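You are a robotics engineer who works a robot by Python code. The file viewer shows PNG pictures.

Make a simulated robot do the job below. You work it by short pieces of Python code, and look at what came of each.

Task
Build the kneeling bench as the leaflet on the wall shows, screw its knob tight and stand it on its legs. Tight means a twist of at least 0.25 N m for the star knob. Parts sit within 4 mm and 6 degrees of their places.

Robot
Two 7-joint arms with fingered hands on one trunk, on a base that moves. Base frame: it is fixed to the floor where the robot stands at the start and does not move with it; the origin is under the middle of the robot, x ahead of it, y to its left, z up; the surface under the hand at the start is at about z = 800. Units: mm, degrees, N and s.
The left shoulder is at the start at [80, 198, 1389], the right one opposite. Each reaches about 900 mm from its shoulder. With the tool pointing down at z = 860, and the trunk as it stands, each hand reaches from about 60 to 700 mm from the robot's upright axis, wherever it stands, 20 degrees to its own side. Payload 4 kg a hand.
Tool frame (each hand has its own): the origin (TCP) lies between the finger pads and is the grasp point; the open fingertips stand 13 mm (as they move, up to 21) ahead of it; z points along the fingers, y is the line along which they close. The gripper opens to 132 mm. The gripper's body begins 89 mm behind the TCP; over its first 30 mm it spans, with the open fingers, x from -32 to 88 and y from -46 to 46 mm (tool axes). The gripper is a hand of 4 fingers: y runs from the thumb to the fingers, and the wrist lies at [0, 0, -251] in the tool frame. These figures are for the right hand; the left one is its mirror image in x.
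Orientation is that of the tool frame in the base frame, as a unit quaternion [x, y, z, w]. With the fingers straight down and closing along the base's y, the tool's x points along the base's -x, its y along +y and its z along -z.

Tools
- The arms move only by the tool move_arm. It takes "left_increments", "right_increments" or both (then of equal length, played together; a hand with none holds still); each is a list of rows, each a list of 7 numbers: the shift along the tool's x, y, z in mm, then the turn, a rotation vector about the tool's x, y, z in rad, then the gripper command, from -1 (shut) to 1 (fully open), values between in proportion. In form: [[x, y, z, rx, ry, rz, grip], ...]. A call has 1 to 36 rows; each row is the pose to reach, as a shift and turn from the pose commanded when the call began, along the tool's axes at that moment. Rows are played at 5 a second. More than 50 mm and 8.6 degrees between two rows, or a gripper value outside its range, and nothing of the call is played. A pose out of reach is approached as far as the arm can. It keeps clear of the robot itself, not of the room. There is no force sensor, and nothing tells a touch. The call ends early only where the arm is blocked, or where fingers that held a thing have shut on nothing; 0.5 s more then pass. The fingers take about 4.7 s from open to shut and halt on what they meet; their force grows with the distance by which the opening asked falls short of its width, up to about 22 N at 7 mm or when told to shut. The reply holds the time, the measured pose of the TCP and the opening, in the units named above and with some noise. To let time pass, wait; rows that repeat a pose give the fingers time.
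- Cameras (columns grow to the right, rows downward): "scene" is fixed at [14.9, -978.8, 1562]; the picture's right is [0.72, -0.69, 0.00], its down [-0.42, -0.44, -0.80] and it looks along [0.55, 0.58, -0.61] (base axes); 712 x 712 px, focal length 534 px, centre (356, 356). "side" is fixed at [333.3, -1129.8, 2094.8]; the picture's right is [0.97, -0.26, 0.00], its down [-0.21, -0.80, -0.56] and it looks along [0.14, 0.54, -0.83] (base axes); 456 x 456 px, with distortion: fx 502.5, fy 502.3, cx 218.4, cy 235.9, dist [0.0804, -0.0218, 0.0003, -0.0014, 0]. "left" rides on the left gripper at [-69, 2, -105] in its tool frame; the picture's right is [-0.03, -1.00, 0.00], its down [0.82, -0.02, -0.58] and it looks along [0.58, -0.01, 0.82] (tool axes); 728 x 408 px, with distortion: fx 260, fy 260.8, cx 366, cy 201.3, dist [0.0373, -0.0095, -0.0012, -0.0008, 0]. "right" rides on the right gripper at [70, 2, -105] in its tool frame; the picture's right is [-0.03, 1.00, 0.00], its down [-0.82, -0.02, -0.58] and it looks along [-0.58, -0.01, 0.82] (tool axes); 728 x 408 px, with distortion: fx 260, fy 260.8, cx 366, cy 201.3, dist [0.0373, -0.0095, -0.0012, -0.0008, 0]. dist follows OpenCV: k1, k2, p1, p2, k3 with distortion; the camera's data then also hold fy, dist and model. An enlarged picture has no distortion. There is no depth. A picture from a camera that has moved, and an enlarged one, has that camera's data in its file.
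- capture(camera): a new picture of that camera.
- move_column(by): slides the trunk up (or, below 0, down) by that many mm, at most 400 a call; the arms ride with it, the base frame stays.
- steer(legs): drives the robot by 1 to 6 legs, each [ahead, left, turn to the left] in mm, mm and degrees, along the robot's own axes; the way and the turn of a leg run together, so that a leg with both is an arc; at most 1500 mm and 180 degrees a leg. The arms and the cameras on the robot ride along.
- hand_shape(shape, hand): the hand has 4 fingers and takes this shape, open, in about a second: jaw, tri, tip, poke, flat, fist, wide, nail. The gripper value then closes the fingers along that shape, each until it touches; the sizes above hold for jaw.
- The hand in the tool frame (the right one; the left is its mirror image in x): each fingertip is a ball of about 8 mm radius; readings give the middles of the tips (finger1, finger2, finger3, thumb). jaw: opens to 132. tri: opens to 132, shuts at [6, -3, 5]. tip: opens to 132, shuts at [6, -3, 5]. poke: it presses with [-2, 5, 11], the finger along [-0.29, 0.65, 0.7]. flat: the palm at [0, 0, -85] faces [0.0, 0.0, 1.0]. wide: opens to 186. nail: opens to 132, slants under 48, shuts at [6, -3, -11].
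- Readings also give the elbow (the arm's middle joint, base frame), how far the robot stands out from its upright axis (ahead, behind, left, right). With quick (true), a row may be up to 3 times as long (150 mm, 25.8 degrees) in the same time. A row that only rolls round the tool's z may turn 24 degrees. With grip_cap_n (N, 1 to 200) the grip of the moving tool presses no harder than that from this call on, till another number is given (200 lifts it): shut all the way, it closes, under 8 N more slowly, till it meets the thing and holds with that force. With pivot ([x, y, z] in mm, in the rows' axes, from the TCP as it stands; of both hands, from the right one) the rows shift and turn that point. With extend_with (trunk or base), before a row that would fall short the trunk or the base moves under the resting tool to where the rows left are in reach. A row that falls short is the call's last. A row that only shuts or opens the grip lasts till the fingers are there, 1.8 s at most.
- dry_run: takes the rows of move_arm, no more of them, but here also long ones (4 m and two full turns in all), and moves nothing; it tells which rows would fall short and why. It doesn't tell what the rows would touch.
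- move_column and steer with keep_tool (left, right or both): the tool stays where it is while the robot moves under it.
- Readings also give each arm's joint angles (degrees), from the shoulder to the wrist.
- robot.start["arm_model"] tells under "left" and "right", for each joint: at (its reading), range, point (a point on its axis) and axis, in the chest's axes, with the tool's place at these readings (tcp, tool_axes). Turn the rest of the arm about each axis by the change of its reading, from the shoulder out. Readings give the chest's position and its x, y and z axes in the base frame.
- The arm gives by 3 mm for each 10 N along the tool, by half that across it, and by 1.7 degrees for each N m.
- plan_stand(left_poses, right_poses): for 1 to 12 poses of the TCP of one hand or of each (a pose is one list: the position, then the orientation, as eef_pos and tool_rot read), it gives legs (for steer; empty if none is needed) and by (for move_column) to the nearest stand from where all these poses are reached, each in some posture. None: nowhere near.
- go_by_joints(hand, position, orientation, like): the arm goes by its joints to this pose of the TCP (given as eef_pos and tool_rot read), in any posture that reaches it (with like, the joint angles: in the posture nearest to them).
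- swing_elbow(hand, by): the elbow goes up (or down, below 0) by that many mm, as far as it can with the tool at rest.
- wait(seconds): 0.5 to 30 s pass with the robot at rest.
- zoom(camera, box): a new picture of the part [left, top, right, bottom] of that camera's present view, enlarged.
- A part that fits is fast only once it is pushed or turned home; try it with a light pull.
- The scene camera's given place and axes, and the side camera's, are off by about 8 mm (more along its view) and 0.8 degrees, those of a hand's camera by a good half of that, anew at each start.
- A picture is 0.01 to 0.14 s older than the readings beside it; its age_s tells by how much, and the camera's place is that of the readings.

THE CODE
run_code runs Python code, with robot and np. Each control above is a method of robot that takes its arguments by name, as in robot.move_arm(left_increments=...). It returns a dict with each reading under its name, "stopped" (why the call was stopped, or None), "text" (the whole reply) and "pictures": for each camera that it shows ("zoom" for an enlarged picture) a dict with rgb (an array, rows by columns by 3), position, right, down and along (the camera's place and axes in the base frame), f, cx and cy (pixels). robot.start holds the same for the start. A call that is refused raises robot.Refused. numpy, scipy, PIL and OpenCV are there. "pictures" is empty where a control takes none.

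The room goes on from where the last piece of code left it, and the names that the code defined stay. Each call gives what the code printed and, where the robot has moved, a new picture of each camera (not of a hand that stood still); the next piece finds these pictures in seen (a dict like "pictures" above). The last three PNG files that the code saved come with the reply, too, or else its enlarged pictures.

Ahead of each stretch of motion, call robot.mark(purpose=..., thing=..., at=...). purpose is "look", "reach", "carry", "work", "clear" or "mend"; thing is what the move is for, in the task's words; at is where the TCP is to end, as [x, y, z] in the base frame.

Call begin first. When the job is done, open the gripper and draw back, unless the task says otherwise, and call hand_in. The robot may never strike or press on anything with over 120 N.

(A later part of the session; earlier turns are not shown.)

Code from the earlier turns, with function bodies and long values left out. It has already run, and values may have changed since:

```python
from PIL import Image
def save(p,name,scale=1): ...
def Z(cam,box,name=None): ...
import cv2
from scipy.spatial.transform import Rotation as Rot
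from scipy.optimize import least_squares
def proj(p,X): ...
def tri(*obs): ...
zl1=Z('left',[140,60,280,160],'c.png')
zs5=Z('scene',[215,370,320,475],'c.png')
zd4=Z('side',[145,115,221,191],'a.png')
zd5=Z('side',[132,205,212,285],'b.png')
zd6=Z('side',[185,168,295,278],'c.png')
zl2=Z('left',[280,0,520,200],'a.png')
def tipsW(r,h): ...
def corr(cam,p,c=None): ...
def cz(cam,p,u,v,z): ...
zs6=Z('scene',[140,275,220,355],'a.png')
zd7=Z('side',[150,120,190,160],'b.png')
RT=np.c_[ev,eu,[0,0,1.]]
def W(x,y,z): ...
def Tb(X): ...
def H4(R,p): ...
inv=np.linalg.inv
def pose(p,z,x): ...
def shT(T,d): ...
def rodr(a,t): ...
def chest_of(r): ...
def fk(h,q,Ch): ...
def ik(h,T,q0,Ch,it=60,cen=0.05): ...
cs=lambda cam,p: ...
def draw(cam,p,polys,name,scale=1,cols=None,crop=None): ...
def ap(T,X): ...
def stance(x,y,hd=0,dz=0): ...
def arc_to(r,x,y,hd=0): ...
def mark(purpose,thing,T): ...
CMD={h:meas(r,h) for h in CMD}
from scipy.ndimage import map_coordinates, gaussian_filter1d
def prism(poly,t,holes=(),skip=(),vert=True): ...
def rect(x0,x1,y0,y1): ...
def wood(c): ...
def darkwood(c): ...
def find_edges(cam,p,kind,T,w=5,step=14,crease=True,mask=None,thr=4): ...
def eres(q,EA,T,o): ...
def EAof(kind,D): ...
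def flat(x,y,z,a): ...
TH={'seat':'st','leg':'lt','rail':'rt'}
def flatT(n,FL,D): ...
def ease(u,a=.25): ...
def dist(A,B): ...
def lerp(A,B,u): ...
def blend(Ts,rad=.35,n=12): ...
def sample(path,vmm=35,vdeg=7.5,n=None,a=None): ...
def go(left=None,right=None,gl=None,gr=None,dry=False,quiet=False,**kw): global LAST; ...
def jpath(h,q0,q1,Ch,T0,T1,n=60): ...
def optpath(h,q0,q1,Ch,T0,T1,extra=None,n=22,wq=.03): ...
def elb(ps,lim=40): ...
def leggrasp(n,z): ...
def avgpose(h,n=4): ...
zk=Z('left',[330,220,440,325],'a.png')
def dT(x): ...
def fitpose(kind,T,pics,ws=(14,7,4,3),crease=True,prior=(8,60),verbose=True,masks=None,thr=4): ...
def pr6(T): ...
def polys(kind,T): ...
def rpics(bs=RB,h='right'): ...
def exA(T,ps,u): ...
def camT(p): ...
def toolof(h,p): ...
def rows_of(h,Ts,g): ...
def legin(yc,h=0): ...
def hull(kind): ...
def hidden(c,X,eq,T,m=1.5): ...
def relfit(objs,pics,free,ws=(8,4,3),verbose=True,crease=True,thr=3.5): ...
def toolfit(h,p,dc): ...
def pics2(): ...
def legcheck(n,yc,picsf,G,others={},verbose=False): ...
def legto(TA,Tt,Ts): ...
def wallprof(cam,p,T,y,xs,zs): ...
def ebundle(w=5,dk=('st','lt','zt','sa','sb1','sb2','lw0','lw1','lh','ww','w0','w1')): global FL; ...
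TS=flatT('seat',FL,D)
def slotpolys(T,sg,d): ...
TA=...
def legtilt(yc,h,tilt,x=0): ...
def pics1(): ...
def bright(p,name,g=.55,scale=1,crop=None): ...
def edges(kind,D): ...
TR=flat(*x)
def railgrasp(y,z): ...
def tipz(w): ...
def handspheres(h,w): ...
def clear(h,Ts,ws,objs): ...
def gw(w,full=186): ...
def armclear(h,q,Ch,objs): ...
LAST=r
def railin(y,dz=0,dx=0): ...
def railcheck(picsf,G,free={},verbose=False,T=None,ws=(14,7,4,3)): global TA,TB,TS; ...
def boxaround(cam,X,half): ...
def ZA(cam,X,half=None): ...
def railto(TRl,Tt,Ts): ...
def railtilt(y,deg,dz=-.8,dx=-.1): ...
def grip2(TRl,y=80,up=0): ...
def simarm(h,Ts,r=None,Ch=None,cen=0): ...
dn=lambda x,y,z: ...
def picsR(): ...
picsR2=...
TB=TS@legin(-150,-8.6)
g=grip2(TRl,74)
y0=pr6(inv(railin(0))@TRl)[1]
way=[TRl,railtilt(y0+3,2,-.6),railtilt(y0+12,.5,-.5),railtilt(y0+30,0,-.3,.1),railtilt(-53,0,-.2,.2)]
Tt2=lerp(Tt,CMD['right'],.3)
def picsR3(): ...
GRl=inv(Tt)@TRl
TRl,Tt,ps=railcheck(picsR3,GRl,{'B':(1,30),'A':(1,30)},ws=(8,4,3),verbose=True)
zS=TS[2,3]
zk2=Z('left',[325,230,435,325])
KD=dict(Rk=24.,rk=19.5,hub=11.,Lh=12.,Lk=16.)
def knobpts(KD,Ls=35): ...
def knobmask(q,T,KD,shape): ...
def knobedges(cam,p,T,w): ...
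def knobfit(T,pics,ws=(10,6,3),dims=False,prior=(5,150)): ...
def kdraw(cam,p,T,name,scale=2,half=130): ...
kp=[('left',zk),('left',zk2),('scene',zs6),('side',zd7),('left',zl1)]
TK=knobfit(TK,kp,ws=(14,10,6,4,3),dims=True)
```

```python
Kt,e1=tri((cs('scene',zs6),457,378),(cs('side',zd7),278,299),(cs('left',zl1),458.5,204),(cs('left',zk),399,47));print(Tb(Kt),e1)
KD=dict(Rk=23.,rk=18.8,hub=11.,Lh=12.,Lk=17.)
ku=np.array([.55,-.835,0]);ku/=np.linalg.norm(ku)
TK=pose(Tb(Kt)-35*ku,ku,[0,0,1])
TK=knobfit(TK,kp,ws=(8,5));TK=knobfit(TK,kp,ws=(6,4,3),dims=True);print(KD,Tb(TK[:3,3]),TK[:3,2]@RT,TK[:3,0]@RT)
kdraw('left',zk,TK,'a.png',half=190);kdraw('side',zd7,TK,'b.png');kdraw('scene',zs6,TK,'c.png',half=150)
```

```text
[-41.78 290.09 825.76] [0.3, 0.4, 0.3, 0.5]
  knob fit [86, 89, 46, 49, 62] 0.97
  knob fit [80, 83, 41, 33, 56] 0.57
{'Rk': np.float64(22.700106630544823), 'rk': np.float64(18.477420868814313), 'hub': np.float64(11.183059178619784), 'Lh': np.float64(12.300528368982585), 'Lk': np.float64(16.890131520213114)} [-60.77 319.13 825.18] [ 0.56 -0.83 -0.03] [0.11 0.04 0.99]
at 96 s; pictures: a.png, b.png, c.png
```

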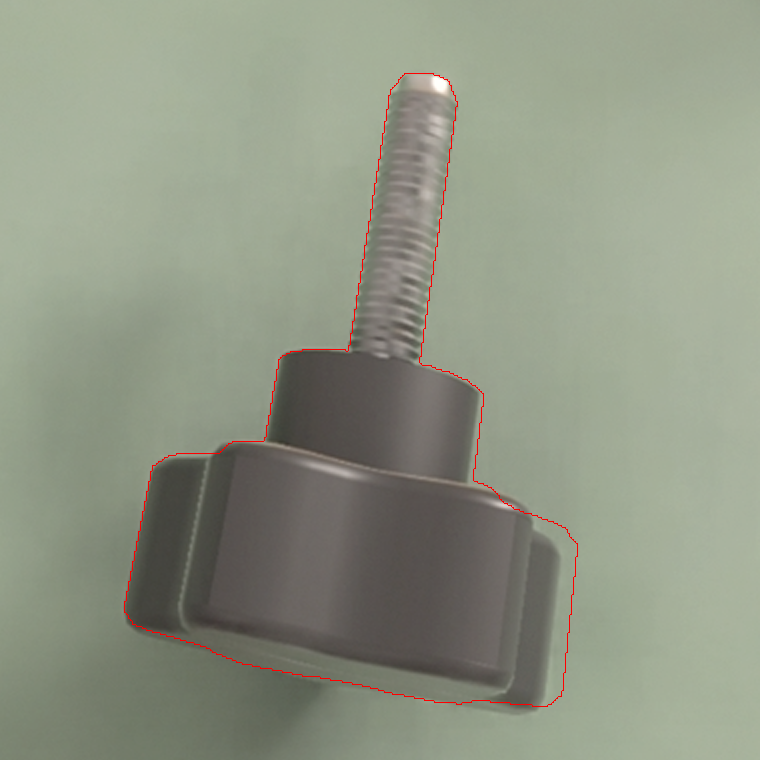

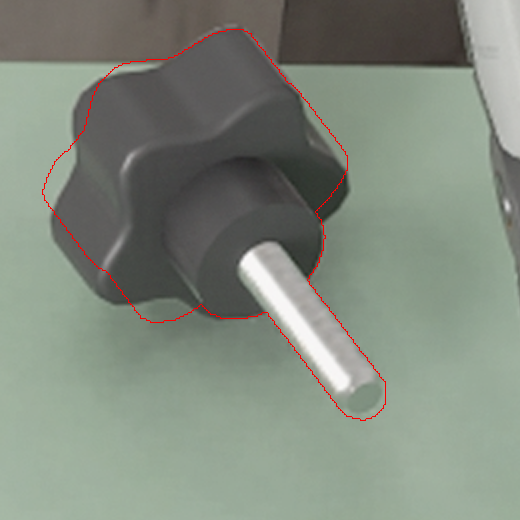

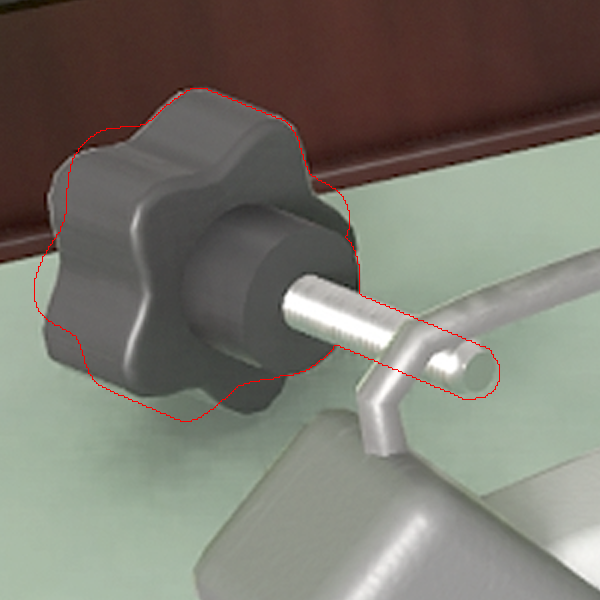

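```python
def knobpts(KD,Ls=35):
    a=np.linspace(0,2*np.pi,120,endpoint=False);r=(KD['Rk']+KD['rk'])/2-(KD['Rk']-KD['rk'])/2*np.cos(5*a)
    C=lambda r,z:np.c_[r*np.cos(a),r*np.sin(a),z+0*a]
    z0=-KD['Lh'];z1=z0-KD['Lk']
    return [C(r-1.2,z1),C(r,z1+1.2),C(r,z0-1.2),C(r-1.2,z0),C(KD['hub'],z0),C(KD['hub'],0),C(3.85,0),C(3.85,Ls-2),C(2.8,Ls)]
KD=dict(Rk=23.5,rk=18.,hub=11.,Lh=12.,Lk=17.)
TK=pose(Tb(Kt)-35*ku,ku,[0,0,1])
TK=knobfit(TK,kp,ws=(8,5));TK=knobfit(TK,kp,ws=(6,4,3),dims=True);print(KD,Tb(TK[:3,3]),TK[:3,2]@RT,TK[:3,0]@RT)
kdraw('left',zk,TK,'a.png',half=190);kdraw('side',zd7,TK,'b.png');kdraw('scene',zs6,TK,'c.png',half=150)
sl=robot.capture(camera='left')['pictures']['left']
print('table end',[Tb(cz('left',sl,*uv,802)) for uv in[(158,127),(258,247),(355,354)]],[Tb(cz('side',zd4,*uv,802)) for uv in[(10,99),(440,105)]])
```

```text
knob fit [99, 92, 67, 67, 73] 0.83
  knob fit [92, 90, 62, 62, 63] 0.51
{'Rk': np.float64(23.213748713051437), 'rk': np.float64(17.564452409566556), 'hub': np.float64(10.877671484943912), 'Lh': np.float64(12.363209892932572), 'Lk': np.float64(17.264693694344427)} [-60.55 319.04 825.06] [ 0.55 -0.84 -0.  ] [ 0. -0.  1.]
table end [array([295.37, 385.87, 802.  ]), array([ 64.38, 390.22, 802.  ]), array([-87.51, 386.04, 802.  ])] [array([-153.91,  384.85,  802.  ]), array([106.85, 386.07, 802.  ])]
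at 96 s; pictures: a.png, b.png, c.png
```

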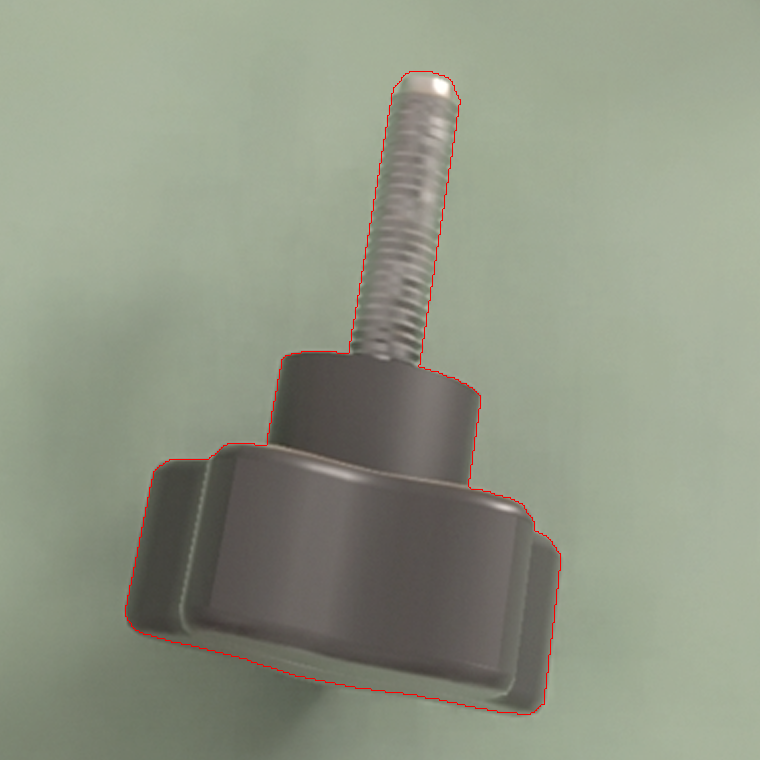

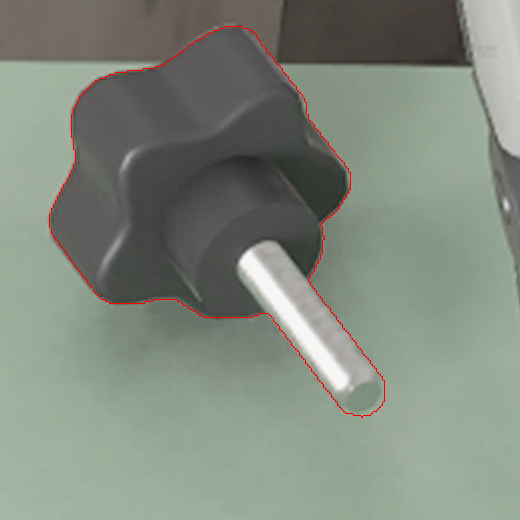

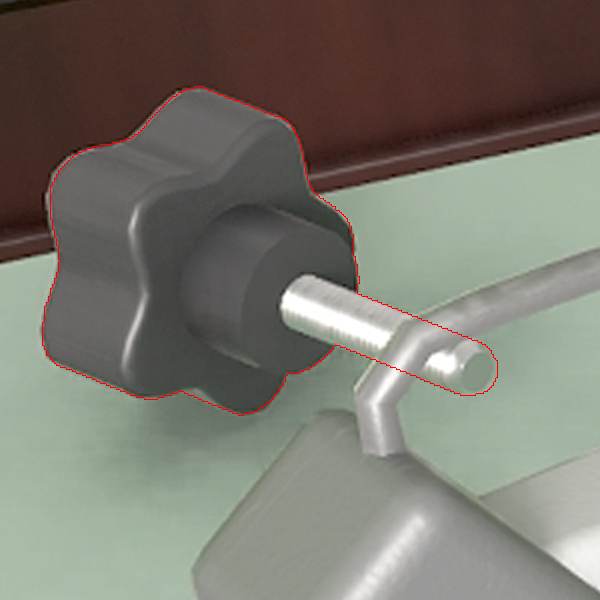

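```python
TA=TS@legin(150,-8.6);TB=TS@legin(-150,-8.6)
ku=TK[:3,2]@RT;ku[2]=0;ku/=np.linalg.norm(ku)
def knobgrasp(th=15,TK_=None,up=3.9):
    T=TK if TK_ is None else TK_
    z=ku*np.cos(np.radians(th))-np.array([0,0,1])*np.sin(np.radians(th));c=Tb(ap(T,[0,0,-20.5])[0])+[0,0,up]
    return pose(c-5*z,z,[0,0,-1])
HF=65
def flippose(h,lift=0,ang=0,back=0):
    s=1 if h=='right' else -1;T=TS@H4(np.c_[[0,0,s],[1,0,0],[0,s,0]],[0,-s*(158.7-8+back),HF-8.6])
    return shT(T@H4(rodr([0,0,1],-s*np.radians(ang)),[0,0,0]),[0,0,lift])
qL=[56,-8,43,78,124,-145,73];qI=[23,13,4,72,150,-146,59]
for st in [(-481,-51,0,-85),(-510,0,0,-85),(-510,0,0,-130),(-530,0,0,-130),(-530,0,0,-160),(-550,0,0,-160)]:
    Ch=stance(*st);print(st)
    for n,h,T,q0 in [('knob','left',knobgrasp(),qL),('knobpre','left',knobgrasp()@H4(np.eye(3),[-5,0,-30]),qL),('screw','left',pose([0,-3,880],[0,0,-1],[0,1,0]),[-26,0,50,60,55,-145,-90]),('f0','right',flippose('right'),qI),('f0b','right',flippose('right',back=30),qI),('f0','left',flippose('left'),qI),('fup','right',flippose('right',85),qI),('fend','right',flippose('right',28,back=30),qI)]:
        q,e=ik(h,T,q0,Ch,cen=.1);ps_=fk(h,q,Ch)[1];print('  ',n,q.round(),round(e,3),Tb(ps_[3]).round(),round(np.linalg.norm(ps_[5]-ps_[1])))
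```

```text
(-481, -51, 0, -85)
   knob [  65.   14.   18.   41.  127. -151.   36.] 0.0 [-331.  291. 1019.] 602
   knobpre [  68.   16.   22.   36.  132. -158.   41.] 0.0 [-333.  307. 1030.] 605
   screw [ -20.  -17.   83.   35.   45. -127.   65.] 0.0 [-287.  104. 1109.] 460
   f0 [  22.   19.    1.   53.  140. -143.   39.] 0.0 [-263. -304. 1001.] 604
   f0b [  25.   22.    0.   49.  144. -151.   42.] 0.0 [-253. -319. 1009.] 613
   f0 [  31.   15.    4.   59.  140. -146.   45.] 0.191 [-286.  215.  995.] 587
   fup [  22.   12.    8.   72.  149. -145.   59.] 0.0 [-285. -295.  994.] 548
   fend [  25.   18.    3.   57.  149. -153.   52.] 0.0 [-265. -313. 1003.] 594
(-510, 0, 0, -85)
   knob [  58.    6.   19.   51.  123. -141.   34.] 0.0 [-363.  301. 1001.] 580
   knobpre [  61.    7.   23.   48.  128. -148.   40.] 0.0 [-364.  313. 1009.] 580
   screw [ -25.   -2.   74.   27.   43. -123.   68.] 0.0 [-278.  127. 1120.] 503
   f0 [  26.   36.   -5.   32.  139. -149.   33.] 0.0 [-233. -294. 1045.] 639
   f0b [  29.   49.  -13.   18.  134. -150.   24.] 0.012 [-204. -324. 1084.] 647
   f0 [  26.   36.   -4.   33.  139. -149.   33.] 0.0 [-234.  290. 1043.] 638
   fup [  26.   22.    6.   58.  156. -156.   64.] 0.0 [-273. -275. 1018.] 586
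   fend [  29.   32.    3.   34.  150. -160.   48.] 0.0 [-240. -304. 1047.] 631
(-510, 0, 0, -130)
   knob [  58.    0.   28.   56.  130. -146.   47.] 0.0 [-369.  291.  960.] 549
   knobpre [  61.    0.   33.   52.  137. -155.   53.] 0.0 [-369.  304.  971.] 550
   screw [ -25.   -1.   82.   23.   47. -130.   72.] 0.0 [-277.  126. 1099.] 490
   f0 [  26.   26.    3.   49.  150. -155.   52.] 0.0 [-262. -280.  979.] 610
   f0b [  29.   29.    6.   40.  155. -164.   56.] 0.0 [-250. -298.  995.] 621
   f0 [  26.   26.    3.   50.  149. -154.   52.] 0.0 [-262.  276.  978.] 609
   fup [  26.   20.    9.   66.  160. -156.   73.] 0.0 [-277. -273.  972.] 561
   fend [  29.   18.   37.   17.  153. -162.   53.] 0.0 [-246. -301. 1034.] 604
(-530, 0, 0, -130)
   knob [  56.    3.   25.   56.  127. -142.   43.] 0.0 [-379.  298.  962.] 557
   knobpre [  59.    4.   29.   52.  132. -149.   49.] 0.0 [-380.  310.  970.] 558
   screw [ -24.    5.   77.   20.   46. -128.   70.] 0.0 [-279.  121. 1104.] 507
   f0 [  25.   32.    0.   42.  146. -151.   46.] 0.0 [-259. -287.  995.] 624
   f0b [  28.   38.   -2.   35.  149. -158.   47.] 0.0 [-245. -307. 1013.] 635
   f0 [  25.   32.    0.   43.  145. -150.   46.] 0.0 [-259.  283.  994.] 623
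   fup [  25.   24.    8.   61.  156. -153.   68.] 0.0 [-279. -278.  983.] 576
   fend [  28.   32.    3.   44.  156. -161.   59.] 0.0 [-259. -300. 1001.] 618
(-530, 0, 0, -160)
   knob [  56.    0.   31.   58.  131. -145.   51.] 0.0 [-382.  294.  936.] 538
   knobpre [  59.    1.   35.   54.  137. -153.   57.] 0.0 [-382.  307.  946.] 540
   screw [ -24.    6.   81.   17.   48. -132.   72.] 0.0 [-278.  121. 1091.] 501
   f0 [  25.   28.    4.   50.  151. -153.   55.] 0.0 [-270. -282.  957.] 606
   f0b [  28.   32.    3.   44.  157. -162.   60.] 0.0 [-260. -299.  970.] 617
   f0 [  25.   28.    4.   51.  150. -152.   55.] 0.0 [-270.  278.  956.] 606
   fup [  25.   23.   10.   66.  158. -153.   74.] 0.0 [-279. -278.  954.] 561
   fend [  28.   29.    6.   51.  161. -163.   69.] 0.0 [-267. -295.  965.] 602
(-550, 0, 0, -160)
   knob [  53.    4.   28.   57.  128. -140.   48.] 0.0 [-391.  301.  937.] 547
   knobpre [  57.    4.   31.   54.  133. -147.   53.] 0.0 [-392.  313.  946.] 548
   screw [ -23.   12.   76.   15.   47. -131.   70.] 0.0 [-281.  117. 1096.] 519
   f0 [  24.   34.    1.   43.  147. -150.   49.] 0.0 [-268. -288.  975.] 621
   f0b [  27.   39.   -0.   36.  150. -157.   51.] 0.0 [-256. -307.  992.] 632
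   f0 [  24.   34.    1.   44.  146. -149.   49.] 0.0 [-267.  285.  973.] 621
   fup [  24.   27.    8.   60.  155. -151.   69.] 0.0 [-281. -282.  966.] 577
   fend [  27.   35.    3.   45.  156. -159.   61.] 0.0 [-266. -302.  982.] 617
at 96 s; pictures: none, as the robot has not moved
```

```python
HF=92
HUS={k:hull(k) for k in TH}
def clr1(h,T,w,objs,extra=None):
    S=handspheres(h,w)
    if extra is not None:S=np.r_[S,extra]
    X=ap(T,S[:,:3]);d=[]
    for k,To in objs:
        Xl=ap(inv(To),X);d.append(((Xl@HUS[k][:,:3].T+HUS[k][:,3]).max(1)-S[:,3]).min())
    return np.array(d)
import functools
_hs=handspheres
@functools.lru_cache(None)
def _hsc(h,w): return _hs(h,w)
def tipz(w): return np.interp(w,[0,132,145,167,186],[5,5,1.7,-6,-11.5])
def handspheres(h,w): return _hsc(h,float(round(w)))
def pit(x,y,z,deg): return pose([x,y,z],[0,np.sin(np.radians(deg)),-np.cos(np.radians(deg))],[0,-np.cos(np.radians(deg)),-np.sin(np.radians(deg))])
hT=lerp(Tt,CMD['right'],.4)
stbR=pit(20,-262,985,52)
way=blend([hT,pit(0,66,905,3),pit(0,30,1035,36),pit(10,-215,1035,50),stbR],[(.5,.4),(.5,.3),(.25,.7)])
pr=sample(way,40);OB=[('leg',TA),('leg',TB),('rail',TRl),('seat',TS)]
print(len(pr));print(np.c_[simarm('right',pr),clear('right',pr,66,OB)[:,1:]].round())
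kpre=knobgrasp()@H4(np.eye(3),[-9,0,-34])
wayl=blend([CMD['left'],knobgrasp(20)@H4(np.eye(3),[-35,0,-40]),kpre],[(.5,.8)])
pl=sample(wayl,n=len(pr))
keep=CMD['right'];CMD['right']=hT
print(go(left=pl+[knobgrasp()],right=pr+pr[-1:],dry=True));CMD['right']=keep
print(np.c_[simarm('left',pl+[knobgrasp()]),clear('left',pl+[knobgrasp()],70,OB)].round()[::3]);print(Tb(kpre[:3,3]),Tb(knobgrasp()[:3,3]))
```

```text
16
[[ -37.   16.   37.   51.   48. -131.  -93.    0.   89.   86.   14.  122.   12.   21.]
 [ -37.   14.   40.   52.   51. -135.  -91.    0.  107.   88.   17.  118.   13.   38.]
 [ -35.   11.   46.   54.   57. -139.  -89.    0.  141.   90.   28.  109.   35.   66.]
 [ -31.    6.   53.   58.   66. -142.  -88.    0.  187.   89.   54.   89.   68.   99.]
 [ -27.    1.   59.   61.   74. -143.  -88.    0.  228.   91.   63.   70.   97.  127.]
 [ -22.   -3.   63.   63.   82. -143.  -89.    0.  264.   95.   76.   57.  123.  154.]
 [ -15.   -7.   67.   65.   92. -143.  -91.    0.  300.  100.  102.   67.  147.  177.]
 [  -7.  -11.   70.   65.  100. -145.  -93.    0.  331.  109.  140.   66.  158.  188.]
 [  -0.  -13.   73.   64.  108. -149.  -94.    0.  357.  121.  181.   43.  158.  188.]
 [   6.  -14.   75.   60.  115. -154.  -96.    0.  382.  136.  221.   27.  158.  188.]
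 [  13.  -15.   78.   54.  122. -159.  -96.    0.  407.  154.  261.   27.  158.  188.]
 [  19.  -15.   87.   39.  123. -160. -105.    0.  431.  178.  301.   25.  155.  184.]
 [  24.  -11.   85.   33.  127. -164. -107.    0.  446.  191.  338.   38.  150.  171.]
 [  27.   -7.   81.   29.  127. -163. -112.    0.  452.  197.  361.   61.  141.  154.]
 [  28.   -4.   77.   28.  126. -164. -114.    0.  454.  199.  373.   73.  133.  141.]
 [  29.   -3.   75.   28.  126. -164. -115.    0.  454.  199.  377.   77.  131.  137.]]
every row is in reach
[[  55.   -5.   38.   81.  125. -147.   75.    0.  214.  401.  152.  119.  419.  134.  131.]
 [  58.   -4.   36.   76.  129. -150.   71.    0.  221.  403.  127.  130.  430.  116.  106.]
 [  61.   -1.   32.   69.  134. -156.   67.    0.  229.  406.   99.  142.  442.  119.  103.]
 [  63.    4.   29.   60.  139. -162.   63.    0.  235.  411.   70.  155.  455.  132.  104.]
 [  65.   10.   25.   48.  139. -164.   55.    0.  242.  418.   39.  166.  466.  150.  122.]
 [  66.   17.   16.   43.  136. -161.   47.    0.  246.  428.   19.  170.  470.  155.  128.]]
[-91.26 365.68 847.82] [-74.48 340.2  830.33]
at 96 s; pictures: scene, side
```

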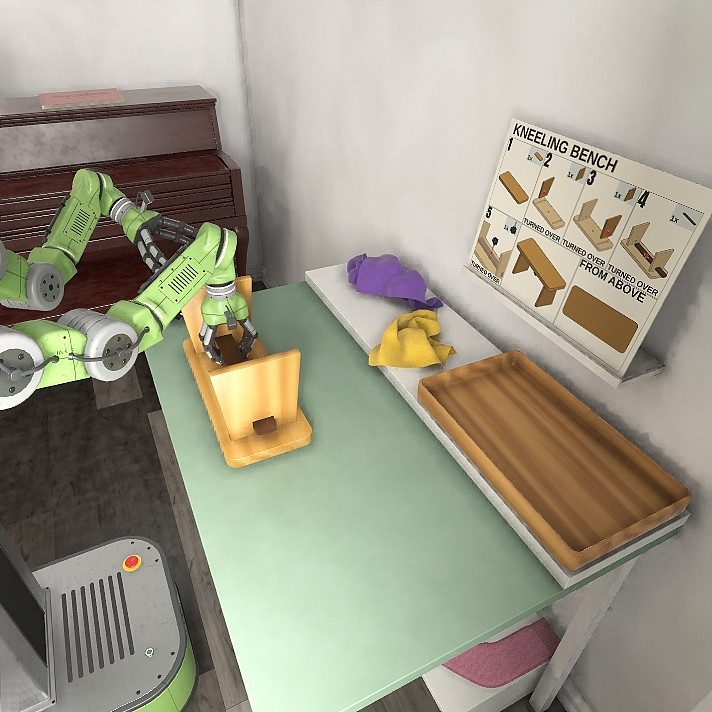

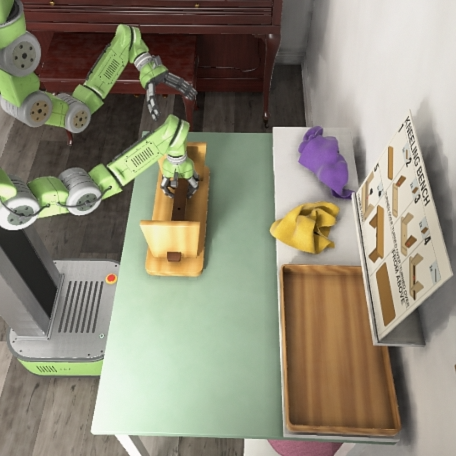

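```python
stbR=pit(20,-245,955,58)
way=blend([hT,pit(0,65,905,3),pit(0,28,1038,36),pit(10,-225,1040,48),stbR],[(.5,.4),(.5,.3),(.22,.6)])
pr=sample(way,36);wr=np.interp(np.arange(len(pr)),[3,len(pr)-1],[62,167])
pl=sample(wayl,n=len(pr));wl=np.interp(np.arange(len(pr)),[0,len(pr)-5],[130,68])
CMD['right']=hT
t=go(left=pl,right=pr,dry=True);cl=clear('right',pr,wr,OB).min(0);print(t,cl)
if t.startswith('every') and cl.min()>9:
    mark('clear','rail',stbR)
    r=go(right=[hT],gr=gw(62))
    mark('reach','star knob',knobgrasp())
    r=go(left=pl,right=pr,gr=gw(wr),gl=gw(wl,132));print(np.array(r['left_fingertips']))
    zk3=Z('left',[230,40,510,240]);TK2=knobfit(TK,[('left',zk3)],ws=(20,10,6,3));print(pr6(inv(TK)@TK2));kdraw('left',zk3,TK2,'a.png',1,300)
    ps=[ZA('scene',W(0,-170,890),70),ZA('side',W(0,-160,890)),ZA('side',W(0,80,890)),ZA('scene',W(0,140,910))]
    O,dc=relfit({'seat':('seat',TS),'A':('leg',TA),'B':('leg',TB),'rail':('rail',TRl)},ps,{'rail':(1,10),'A':(1,30),'B':(1,30)},ws=(4,3),verbose=False)
    print(pr6(inv(railin(0))@O['rail']),pr6(inv(TA)@O['A']),pr6(inv(TB)@O['B']));save(ps[2][1],'b.png')
```

```text
every row is in reach [42.45 14.14 31.27 10.53 21.12]
t 97.5 stopped None base [-16.2, -70.5, -17.1] chest z 1304.9
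  right [  0.78  71.42 852.2 ] err tool [-1.79  0.23 -1.39] [-0.07  0.16  0.  ] w 61.3 q [ -38.   17.   36.   51.   46. -130.  -93.]
t 101.4 stopped None base [-16.2, -70.5, -17.1] chest z 1303.7
  left [-91.05 365.76 847.3 ] err tool [0.49 0.21 0.18] [ 0.09  0.02 -0.01] w 67.6 q [  66.   18.   14.   45.  138. -163.   49.]
  right [  20.15 -243.93  955.4 ] err tool [-0.91 -0.15  0.7 ] [ 0.06 -0.02 -0.03] w 142.6 q [  28.   -3.   68.   31.  123. -155. -124.]
[[-18.4  41.2   4.9]
 [ 18.4  42.1   5.2]
 [ 18.6 -42.2   4.9]
 [-17.5 -41.    5.4]]
  knob fit [59] 0.34
[-1.88  0.02  0.02 -0.15 -0.33 -0.16]
[ 0.5   0.42 -0.71 -0.12  0.02 -0.16] [ 0.63  0.01 -0.3  -0.15 -0.09  0.1 ] [-0.13  0.01 -0.13 -0.08 -0.21  0.02]
at 102 s; pictures: scene, right, left, side, a.png, b.png
```

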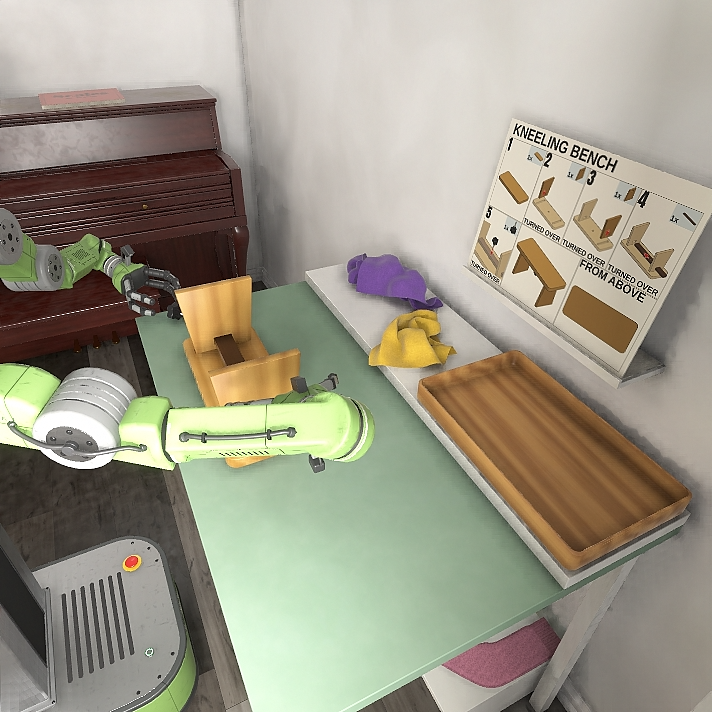

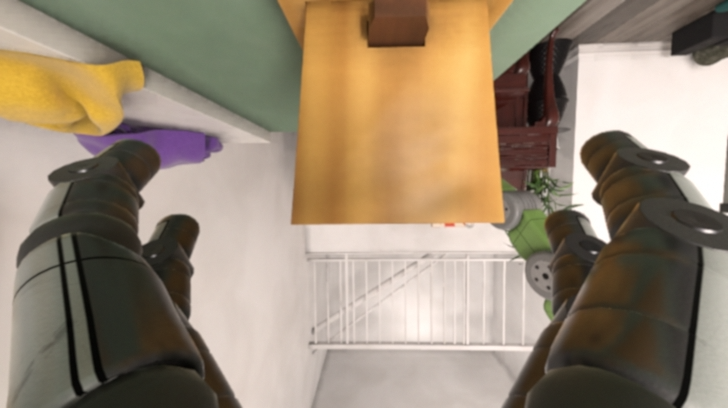

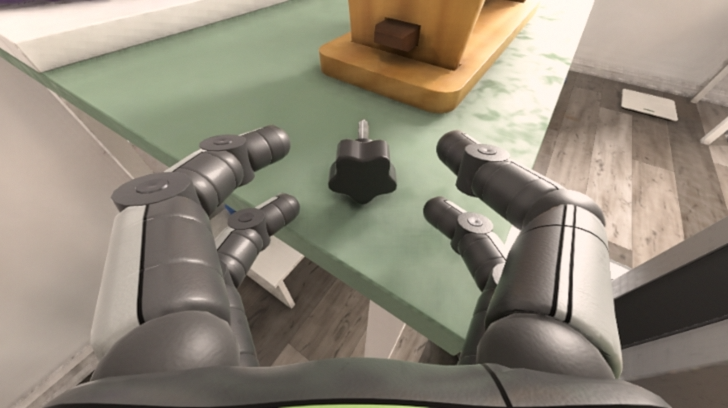

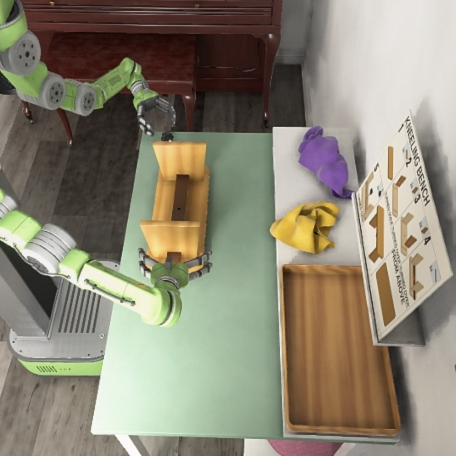

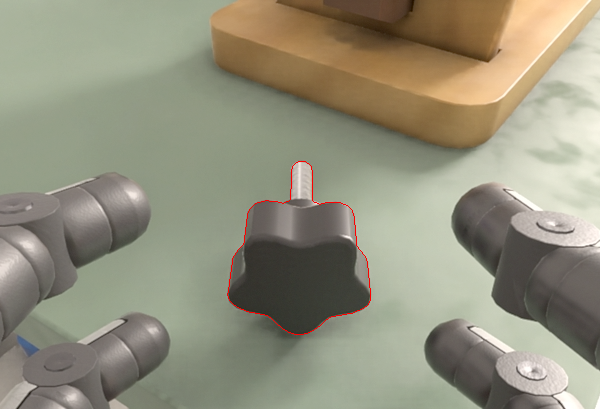

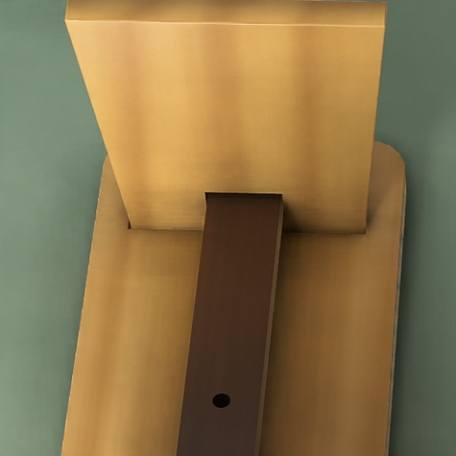

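```python
TRl=O['rail']
CMD['left']=lerp(CMD['left'],toolof('left',zk3),.5)
g=shT(knobgrasp(),[0,0,-.7])
r=go(left=sample(blend([CMD['left'],g@H4(np.eye(3),[-2,0,-12]),g],.6),10),gl=gw(60,132));print(Tb(tipsW(r,'left')))
zk3=Z('left',[200,50,540,270]);Tl=toolof('left',zk3);TK2=knobfit(TK,[('left',zk3)],ws=(20,10,6,3));print(pr6(inv(TK)@TK2),'head centre in tool',ap(inv(Tl)@TK2,[0,0,-21]))
kdraw('left',zk3,TK2,'a.png',1,300);Z('scene',[130,265,215,350],'b.png');
```

```text
t 103.3 stopped None base [-16.2, -70.5, -17.1] chest z 1303.7
  left [-75.38 339.43 830.5 ] err tool [-0.88 -1.17 -0.08] [0.14 0.06 0.06] w 59.1 q [  63.   17.    9.   50.  130. -152.   40.]
[[ -38.77  351.79  846.96]
 [ -43.73  360.48  812.16]
 [-107.33  319.05  812.28]
 [-102.19  310.27  847.34]]
  knob fit [65] 0.27
[-0.9  -0.24  0.34  0.14 -0.4  -0.05] head centre in tool [[5.42 1.37 5.93]]
at 103 s; pictures: scene, right, left, side, a.png, b.png
```

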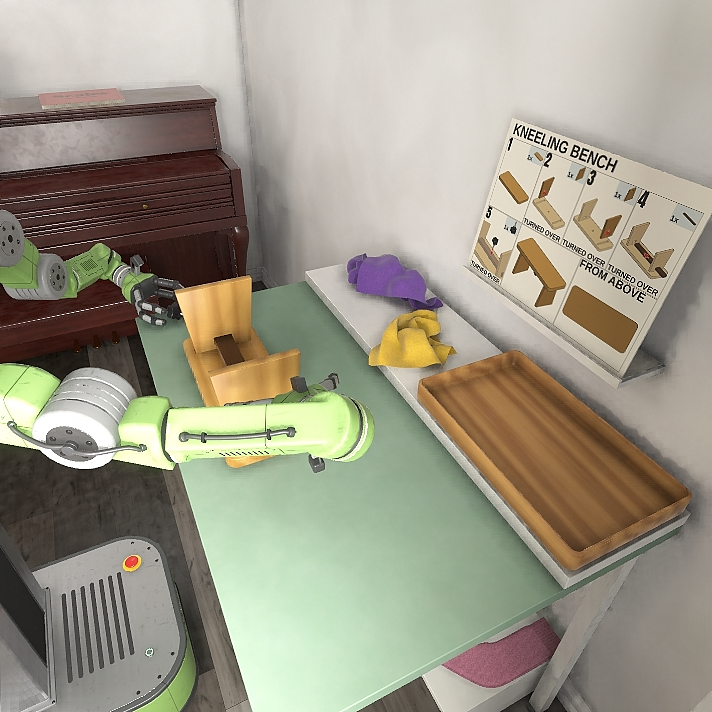

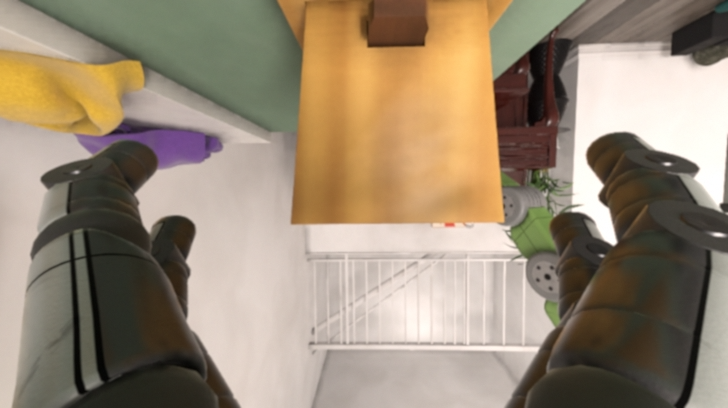

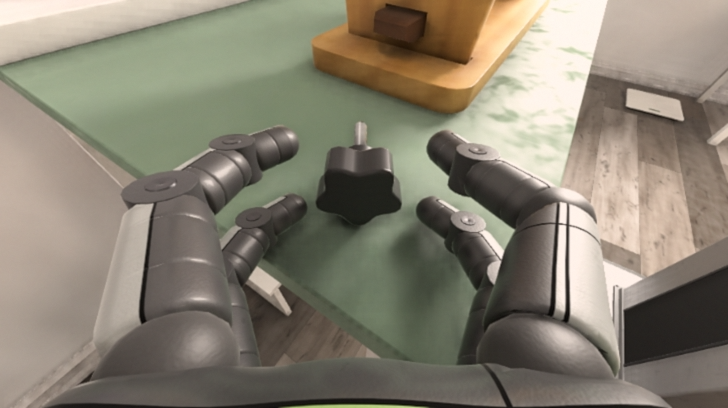

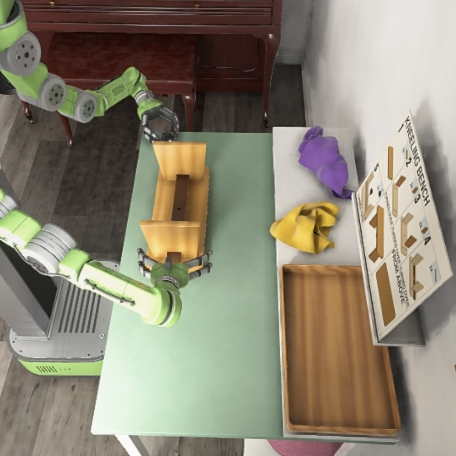

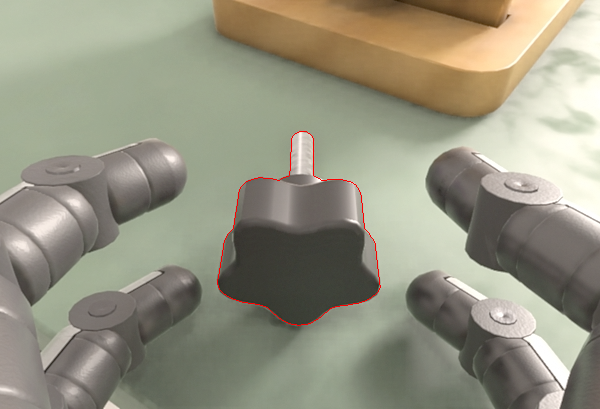

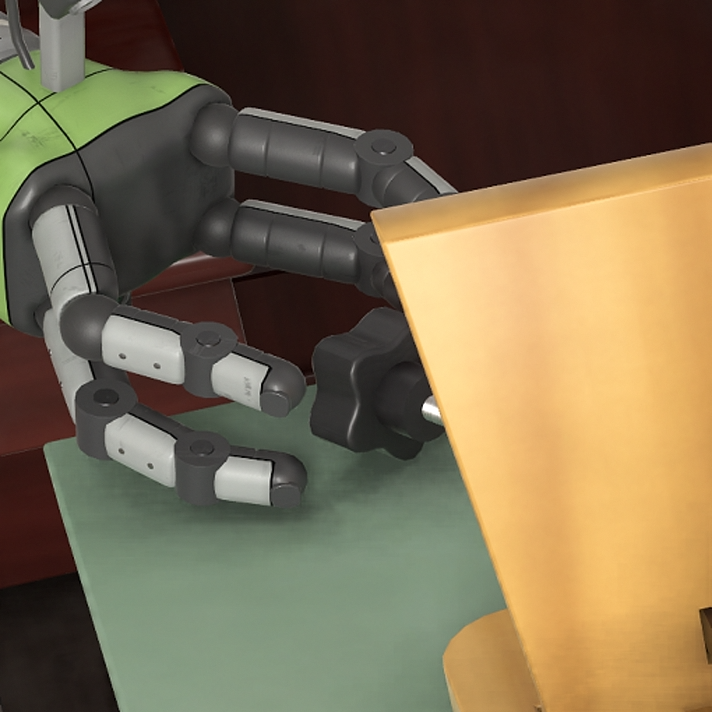

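```python
CMD['left']=Tl;g=Tl@H4(np.eye(3),[1.3,1.1,.7])
r=go(left=[g,g,g],gl=[gw(56,132),-1,-1]);print(np.array(r['left_fingertips']))
KB=[230,70,500,260]
zk3=Z('left',KB);Tl=toolof('left',zk3);TK2=knobfit(TK,[('left',zk3)],ws=(14,8,5,3));GK=inv(Tl)@TK2;print(pr6(inv(TK)@TK2),'head centre in tool',ap(GK,[0,0,-21]),GK[:3,2])
kdraw('left',zk3,TK2,'a.png',1,300);Z('scene',[130,265,215,350],'b.png');
```

```text
t 105.3 stopped None base [-16.2, -70.5, -17.1] chest z 1303.7
  left [-74.58 340.53 829.3 ] err tool [ 0.68  0.18 -0.89] [ 0.07 -0.12 -0.02] w 26.7 q [  63.   17.    9.   49.  129. -152.   39.]
[[-18.2  20.    4.4]
 [ 18.   16.3   2.8]
 [ 17.3 -17.3   3.7]
 [-20.9 -20.3   5.1]]
  knob fit [36] 0.68
[-3.22 -0.01  5.49  1.55  1.92  2.51] head centre in tool [[ 5.73 -0.12 11.36]] [-0.29  0.03  0.96]
at 105 s; pictures: scene, left, side, a.png, b.png
```

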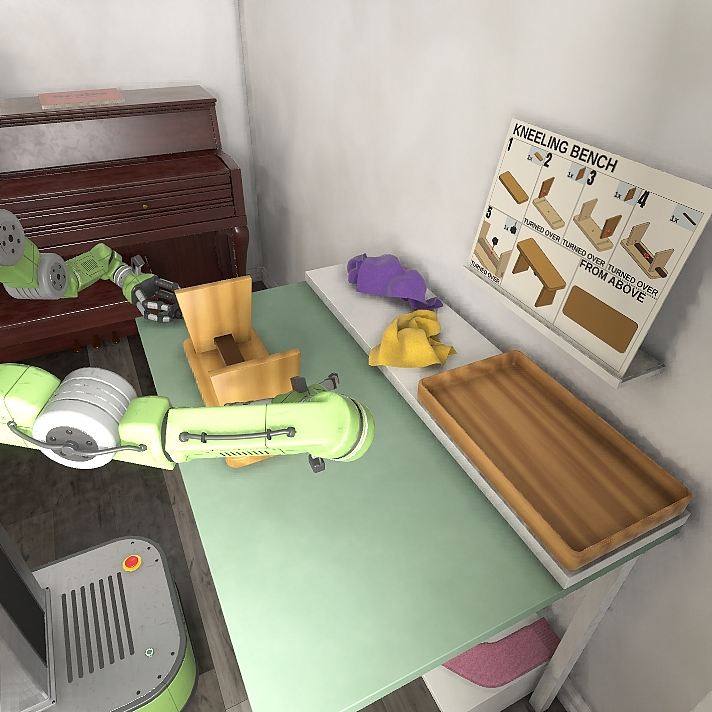

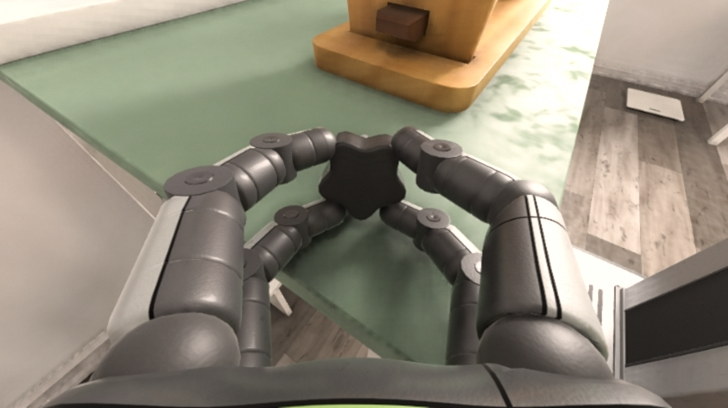

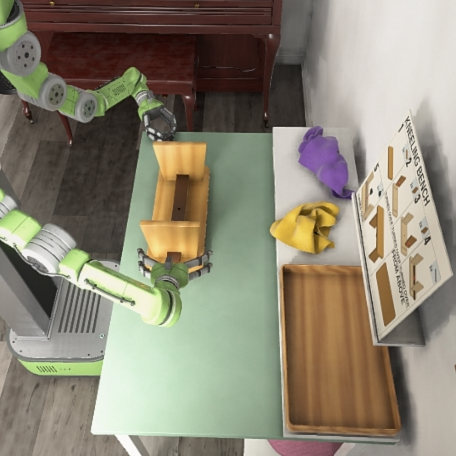

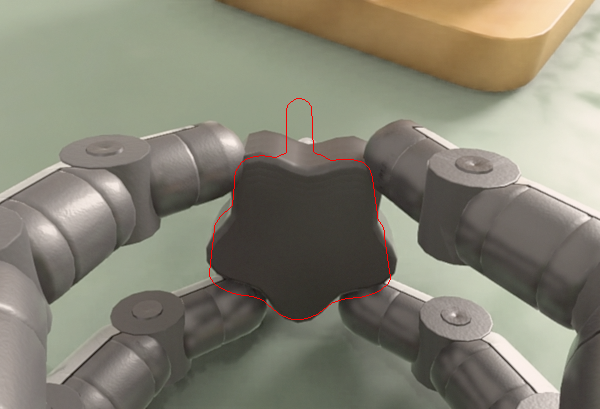

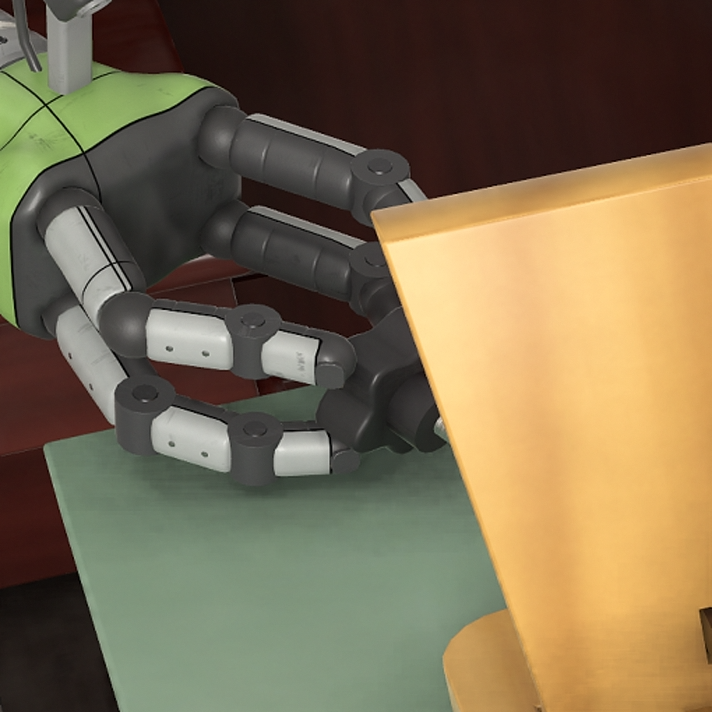

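```python
zks=Z('scene',[125,250,245,370]);zkd=Z('side',[130,95,206,171])
for tl in(0,6):
    G0=H4(rodr([0,1,0],np.radians(tl))@np.diag([-1,-1,1.]),[2,0,5])@H4(np.eye(3),[0,0,21])
    TK2=knobfit(Tl@G0,[('left',zk3),('scene',zks)],ws=(12,8,5,3));GK=inv(Tl)@TK2;print('head centre in tool',ap(GK,[0,0,-21]),GK[:3,2],GK[:3,0],'tip',Tb(ap(TK2,[0,0,35])))
print(ap(inv(GK),np.array(LAST['left_fingertips'])))
kdraw('left',zk3,TK2,'a.png',2,170);kdraw('scene',zks,TK2,'b.png',3,110);kdraw('side',zkd,TK2,'c.png',3,110)
```

```text
knob fit [23, 14] 0.57
head centre in tool [[2.88 0.05 6.55]] [-0.05  0.13  0.99] [-1.    0.05 -0.06] tip [[-35.78 293.59 813.37]]
  knob fit [27, 23] 0.65
head centre in tool [[ 3.14 -0.6   2.28]] [ 0.14 -0.04  0.99] [-0.99 -0.    0.14] tip [[-48.33 293.79 804.  ]]
[[ 21.38 -20.58 -22.81]
 [-14.68 -16.98 -19.16]
 [-13.8   16.55 -16.87]
 [ 24.23  19.66 -20.7 ]]
at 105 s; pictures: a.png, b.png, c.png
```

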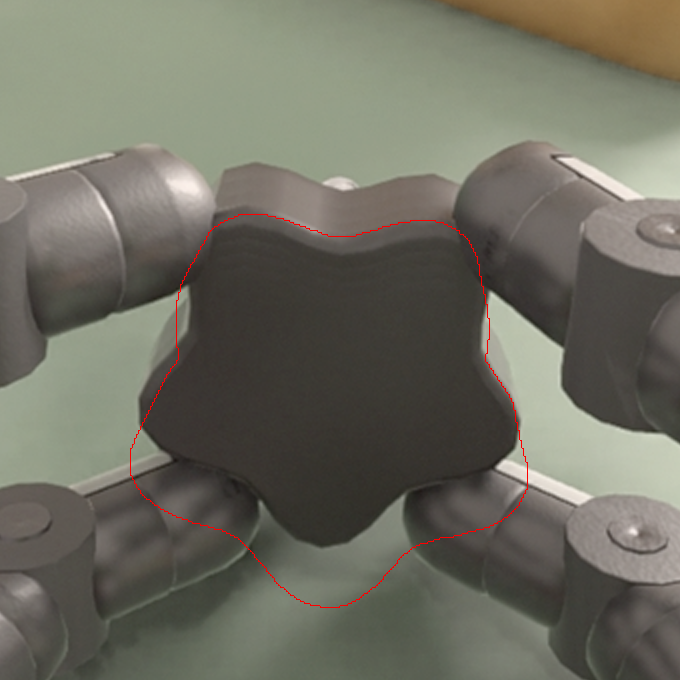

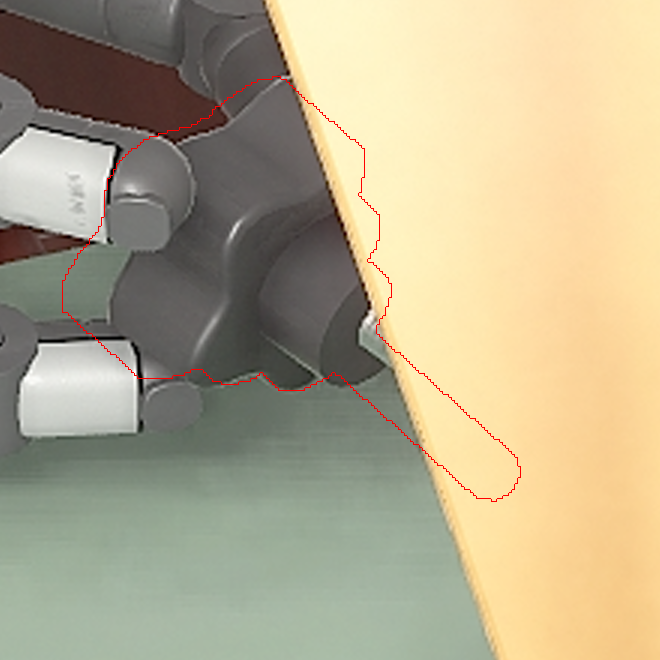

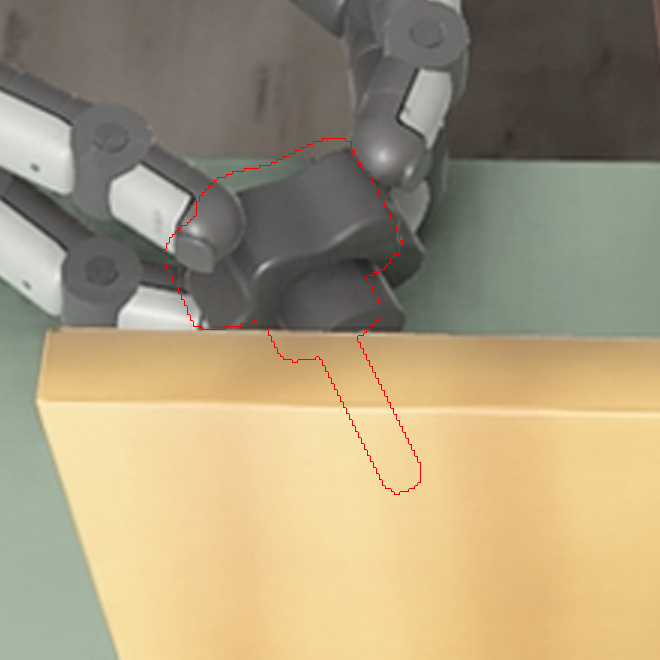

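```python
zk4=Z('left',[290,120,436,230]);bright(zk4,'a.png',.6,2,crop=(160,0,570,409))
```

```text
at 105 s; pictures: a.png
```

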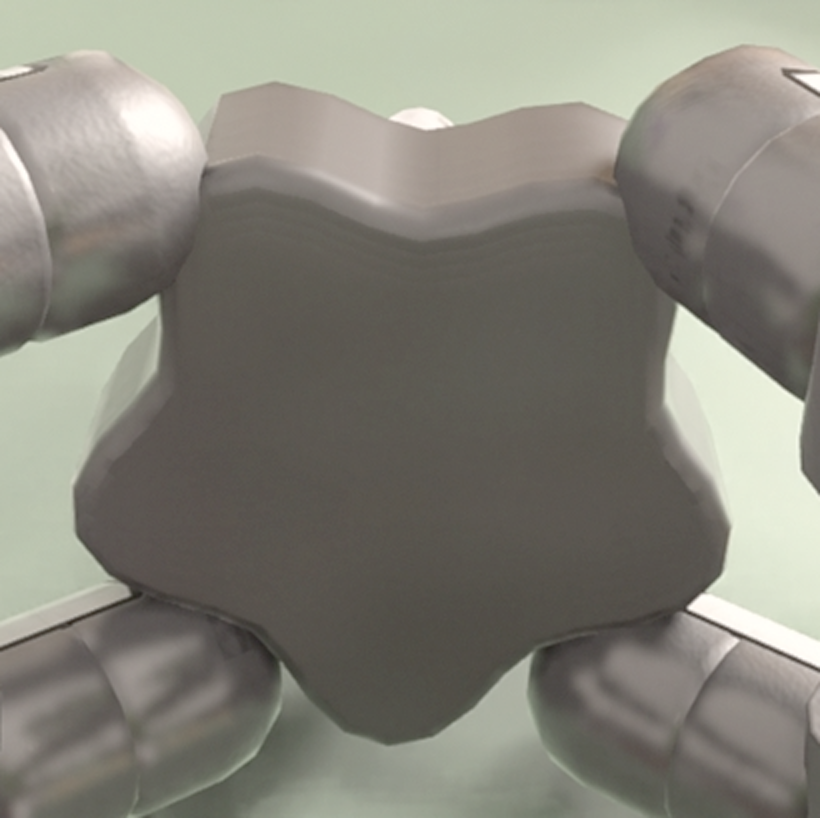

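```python
def kp3(ang,z):
    r=(KD['Rk']+KD['rk'])/2-(KD['Rk']-KD['rk'])/2*np.cos(np.radians(5*ang));return [r*np.cos(np.radians(ang)),r*np.sin(np.radians(ang)),z]
zb_=-KD['Lh']-KD['Lk']+1.2;zf_=-KD['Lh']-1.2
XP=[(kp3(180,zb_),(389,745)),(kp3(-108,zb_),(75,525)),(kp3(108,zb_),(725,562)),(kp3(0,zb_),(423,208)),(kp3(-72,zb_),(157,372)),(kp3(72,zb_),(667,395)),(kp3(-144,zb_),(252,632)),(kp3(144,zb_),(535,648)),(kp3(0,zf_),(425,130)),(kp3(-36,zf_),(225,93)),([3.5,0,34],(420,107))]
X3=np.array([a for a,b in XP]);U2=np.array([b for a,b in XP])/2+[160,0];q=corr('left',zk4)
G0=H4(np.diag([-1,-1,1.]),[0,0,26])
s=least_squares(lambda x:(proj(q,ap(Tl@G0@dT(x),X3))-U2).ravel(),np.zeros(6));GK=G0@dT(s.x);print(s.fun.round(1))
print('head centre',ap(GK,[0,0,-21]),GK[:3,2],GK[:3,0],'tip',ap(GK,[0,0,35]));print(ap(inv(GK),np.array(LAST['left_fingertips'])))
kdraw('side',zkd,Tl@GK,'c.png',3,110)
HOLE=cz('side',ps[2][1],221.3,400.7,TRl[2,3]);print(ap(inv(TS),HOLE),ap(inv(TS),TRl[:3,3]))
HOLE=(HOLE+TRl[:3,3])/2
def knobat(hgt,az,dxy=(0,0)):
    "knob upright, its tip hgt above the rail's top, its x axis (the camera's side) toward azimuth az"
    return pose(Tb(HOLE)+[dxy[0],dxy[1],35+hgt],[0,0,-1],[np.cos(np.radians(az)),np.sin(np.radians(az)),0])
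for az in(-60,-30,-10,0):
    q,e=ik('left',knobat(-29,az)@inv(GK),[-20,0,50,65,50,-135,100],chest_of(LAST),cen=0);print(az,q.round(),e)
```

```text
[ 0.  -2.6  1.1  3.5 -1.4  3.3  0.2 -1.4 -1.5 -1.9  0.4  1.9 -1.7 -1.9  3.5 -1.7  0.  -1.6 -0.3  1.8 -0.3  0.5]
head centre [[ 0.06 -0.55  9.27]] [ 0.05 -0.01  1.  ] [-1.   -0.04  0.05] tip [[ 2.64 -0.88 65.21]]
[[ 17.26 -21.16 -26.83]
 [-18.82 -16.14 -26.74]
 [-16.85  17.4  -25.67]
 [ 21.45  19.01 -26.01]]
[[ 0.65  0.64 29.77]] [[ 0.5   0.42 29.77]]
-60 [ -21.   -8.   57.   64.   59. -144.  109.] 1.5538356466376254e-15
-30 [ -21.  -11.   62.   61.   55. -141.  137.] 5.762750305676169e-16
-10 [ -22.  -12.   65.   58.   52. -139.  156.] 4.7917961017281225e-12
0 [ -22.  -12.   66.   56.   51. -138.  165.] 7.142085408757627e-10
at 105 s; pictures: c.png
```

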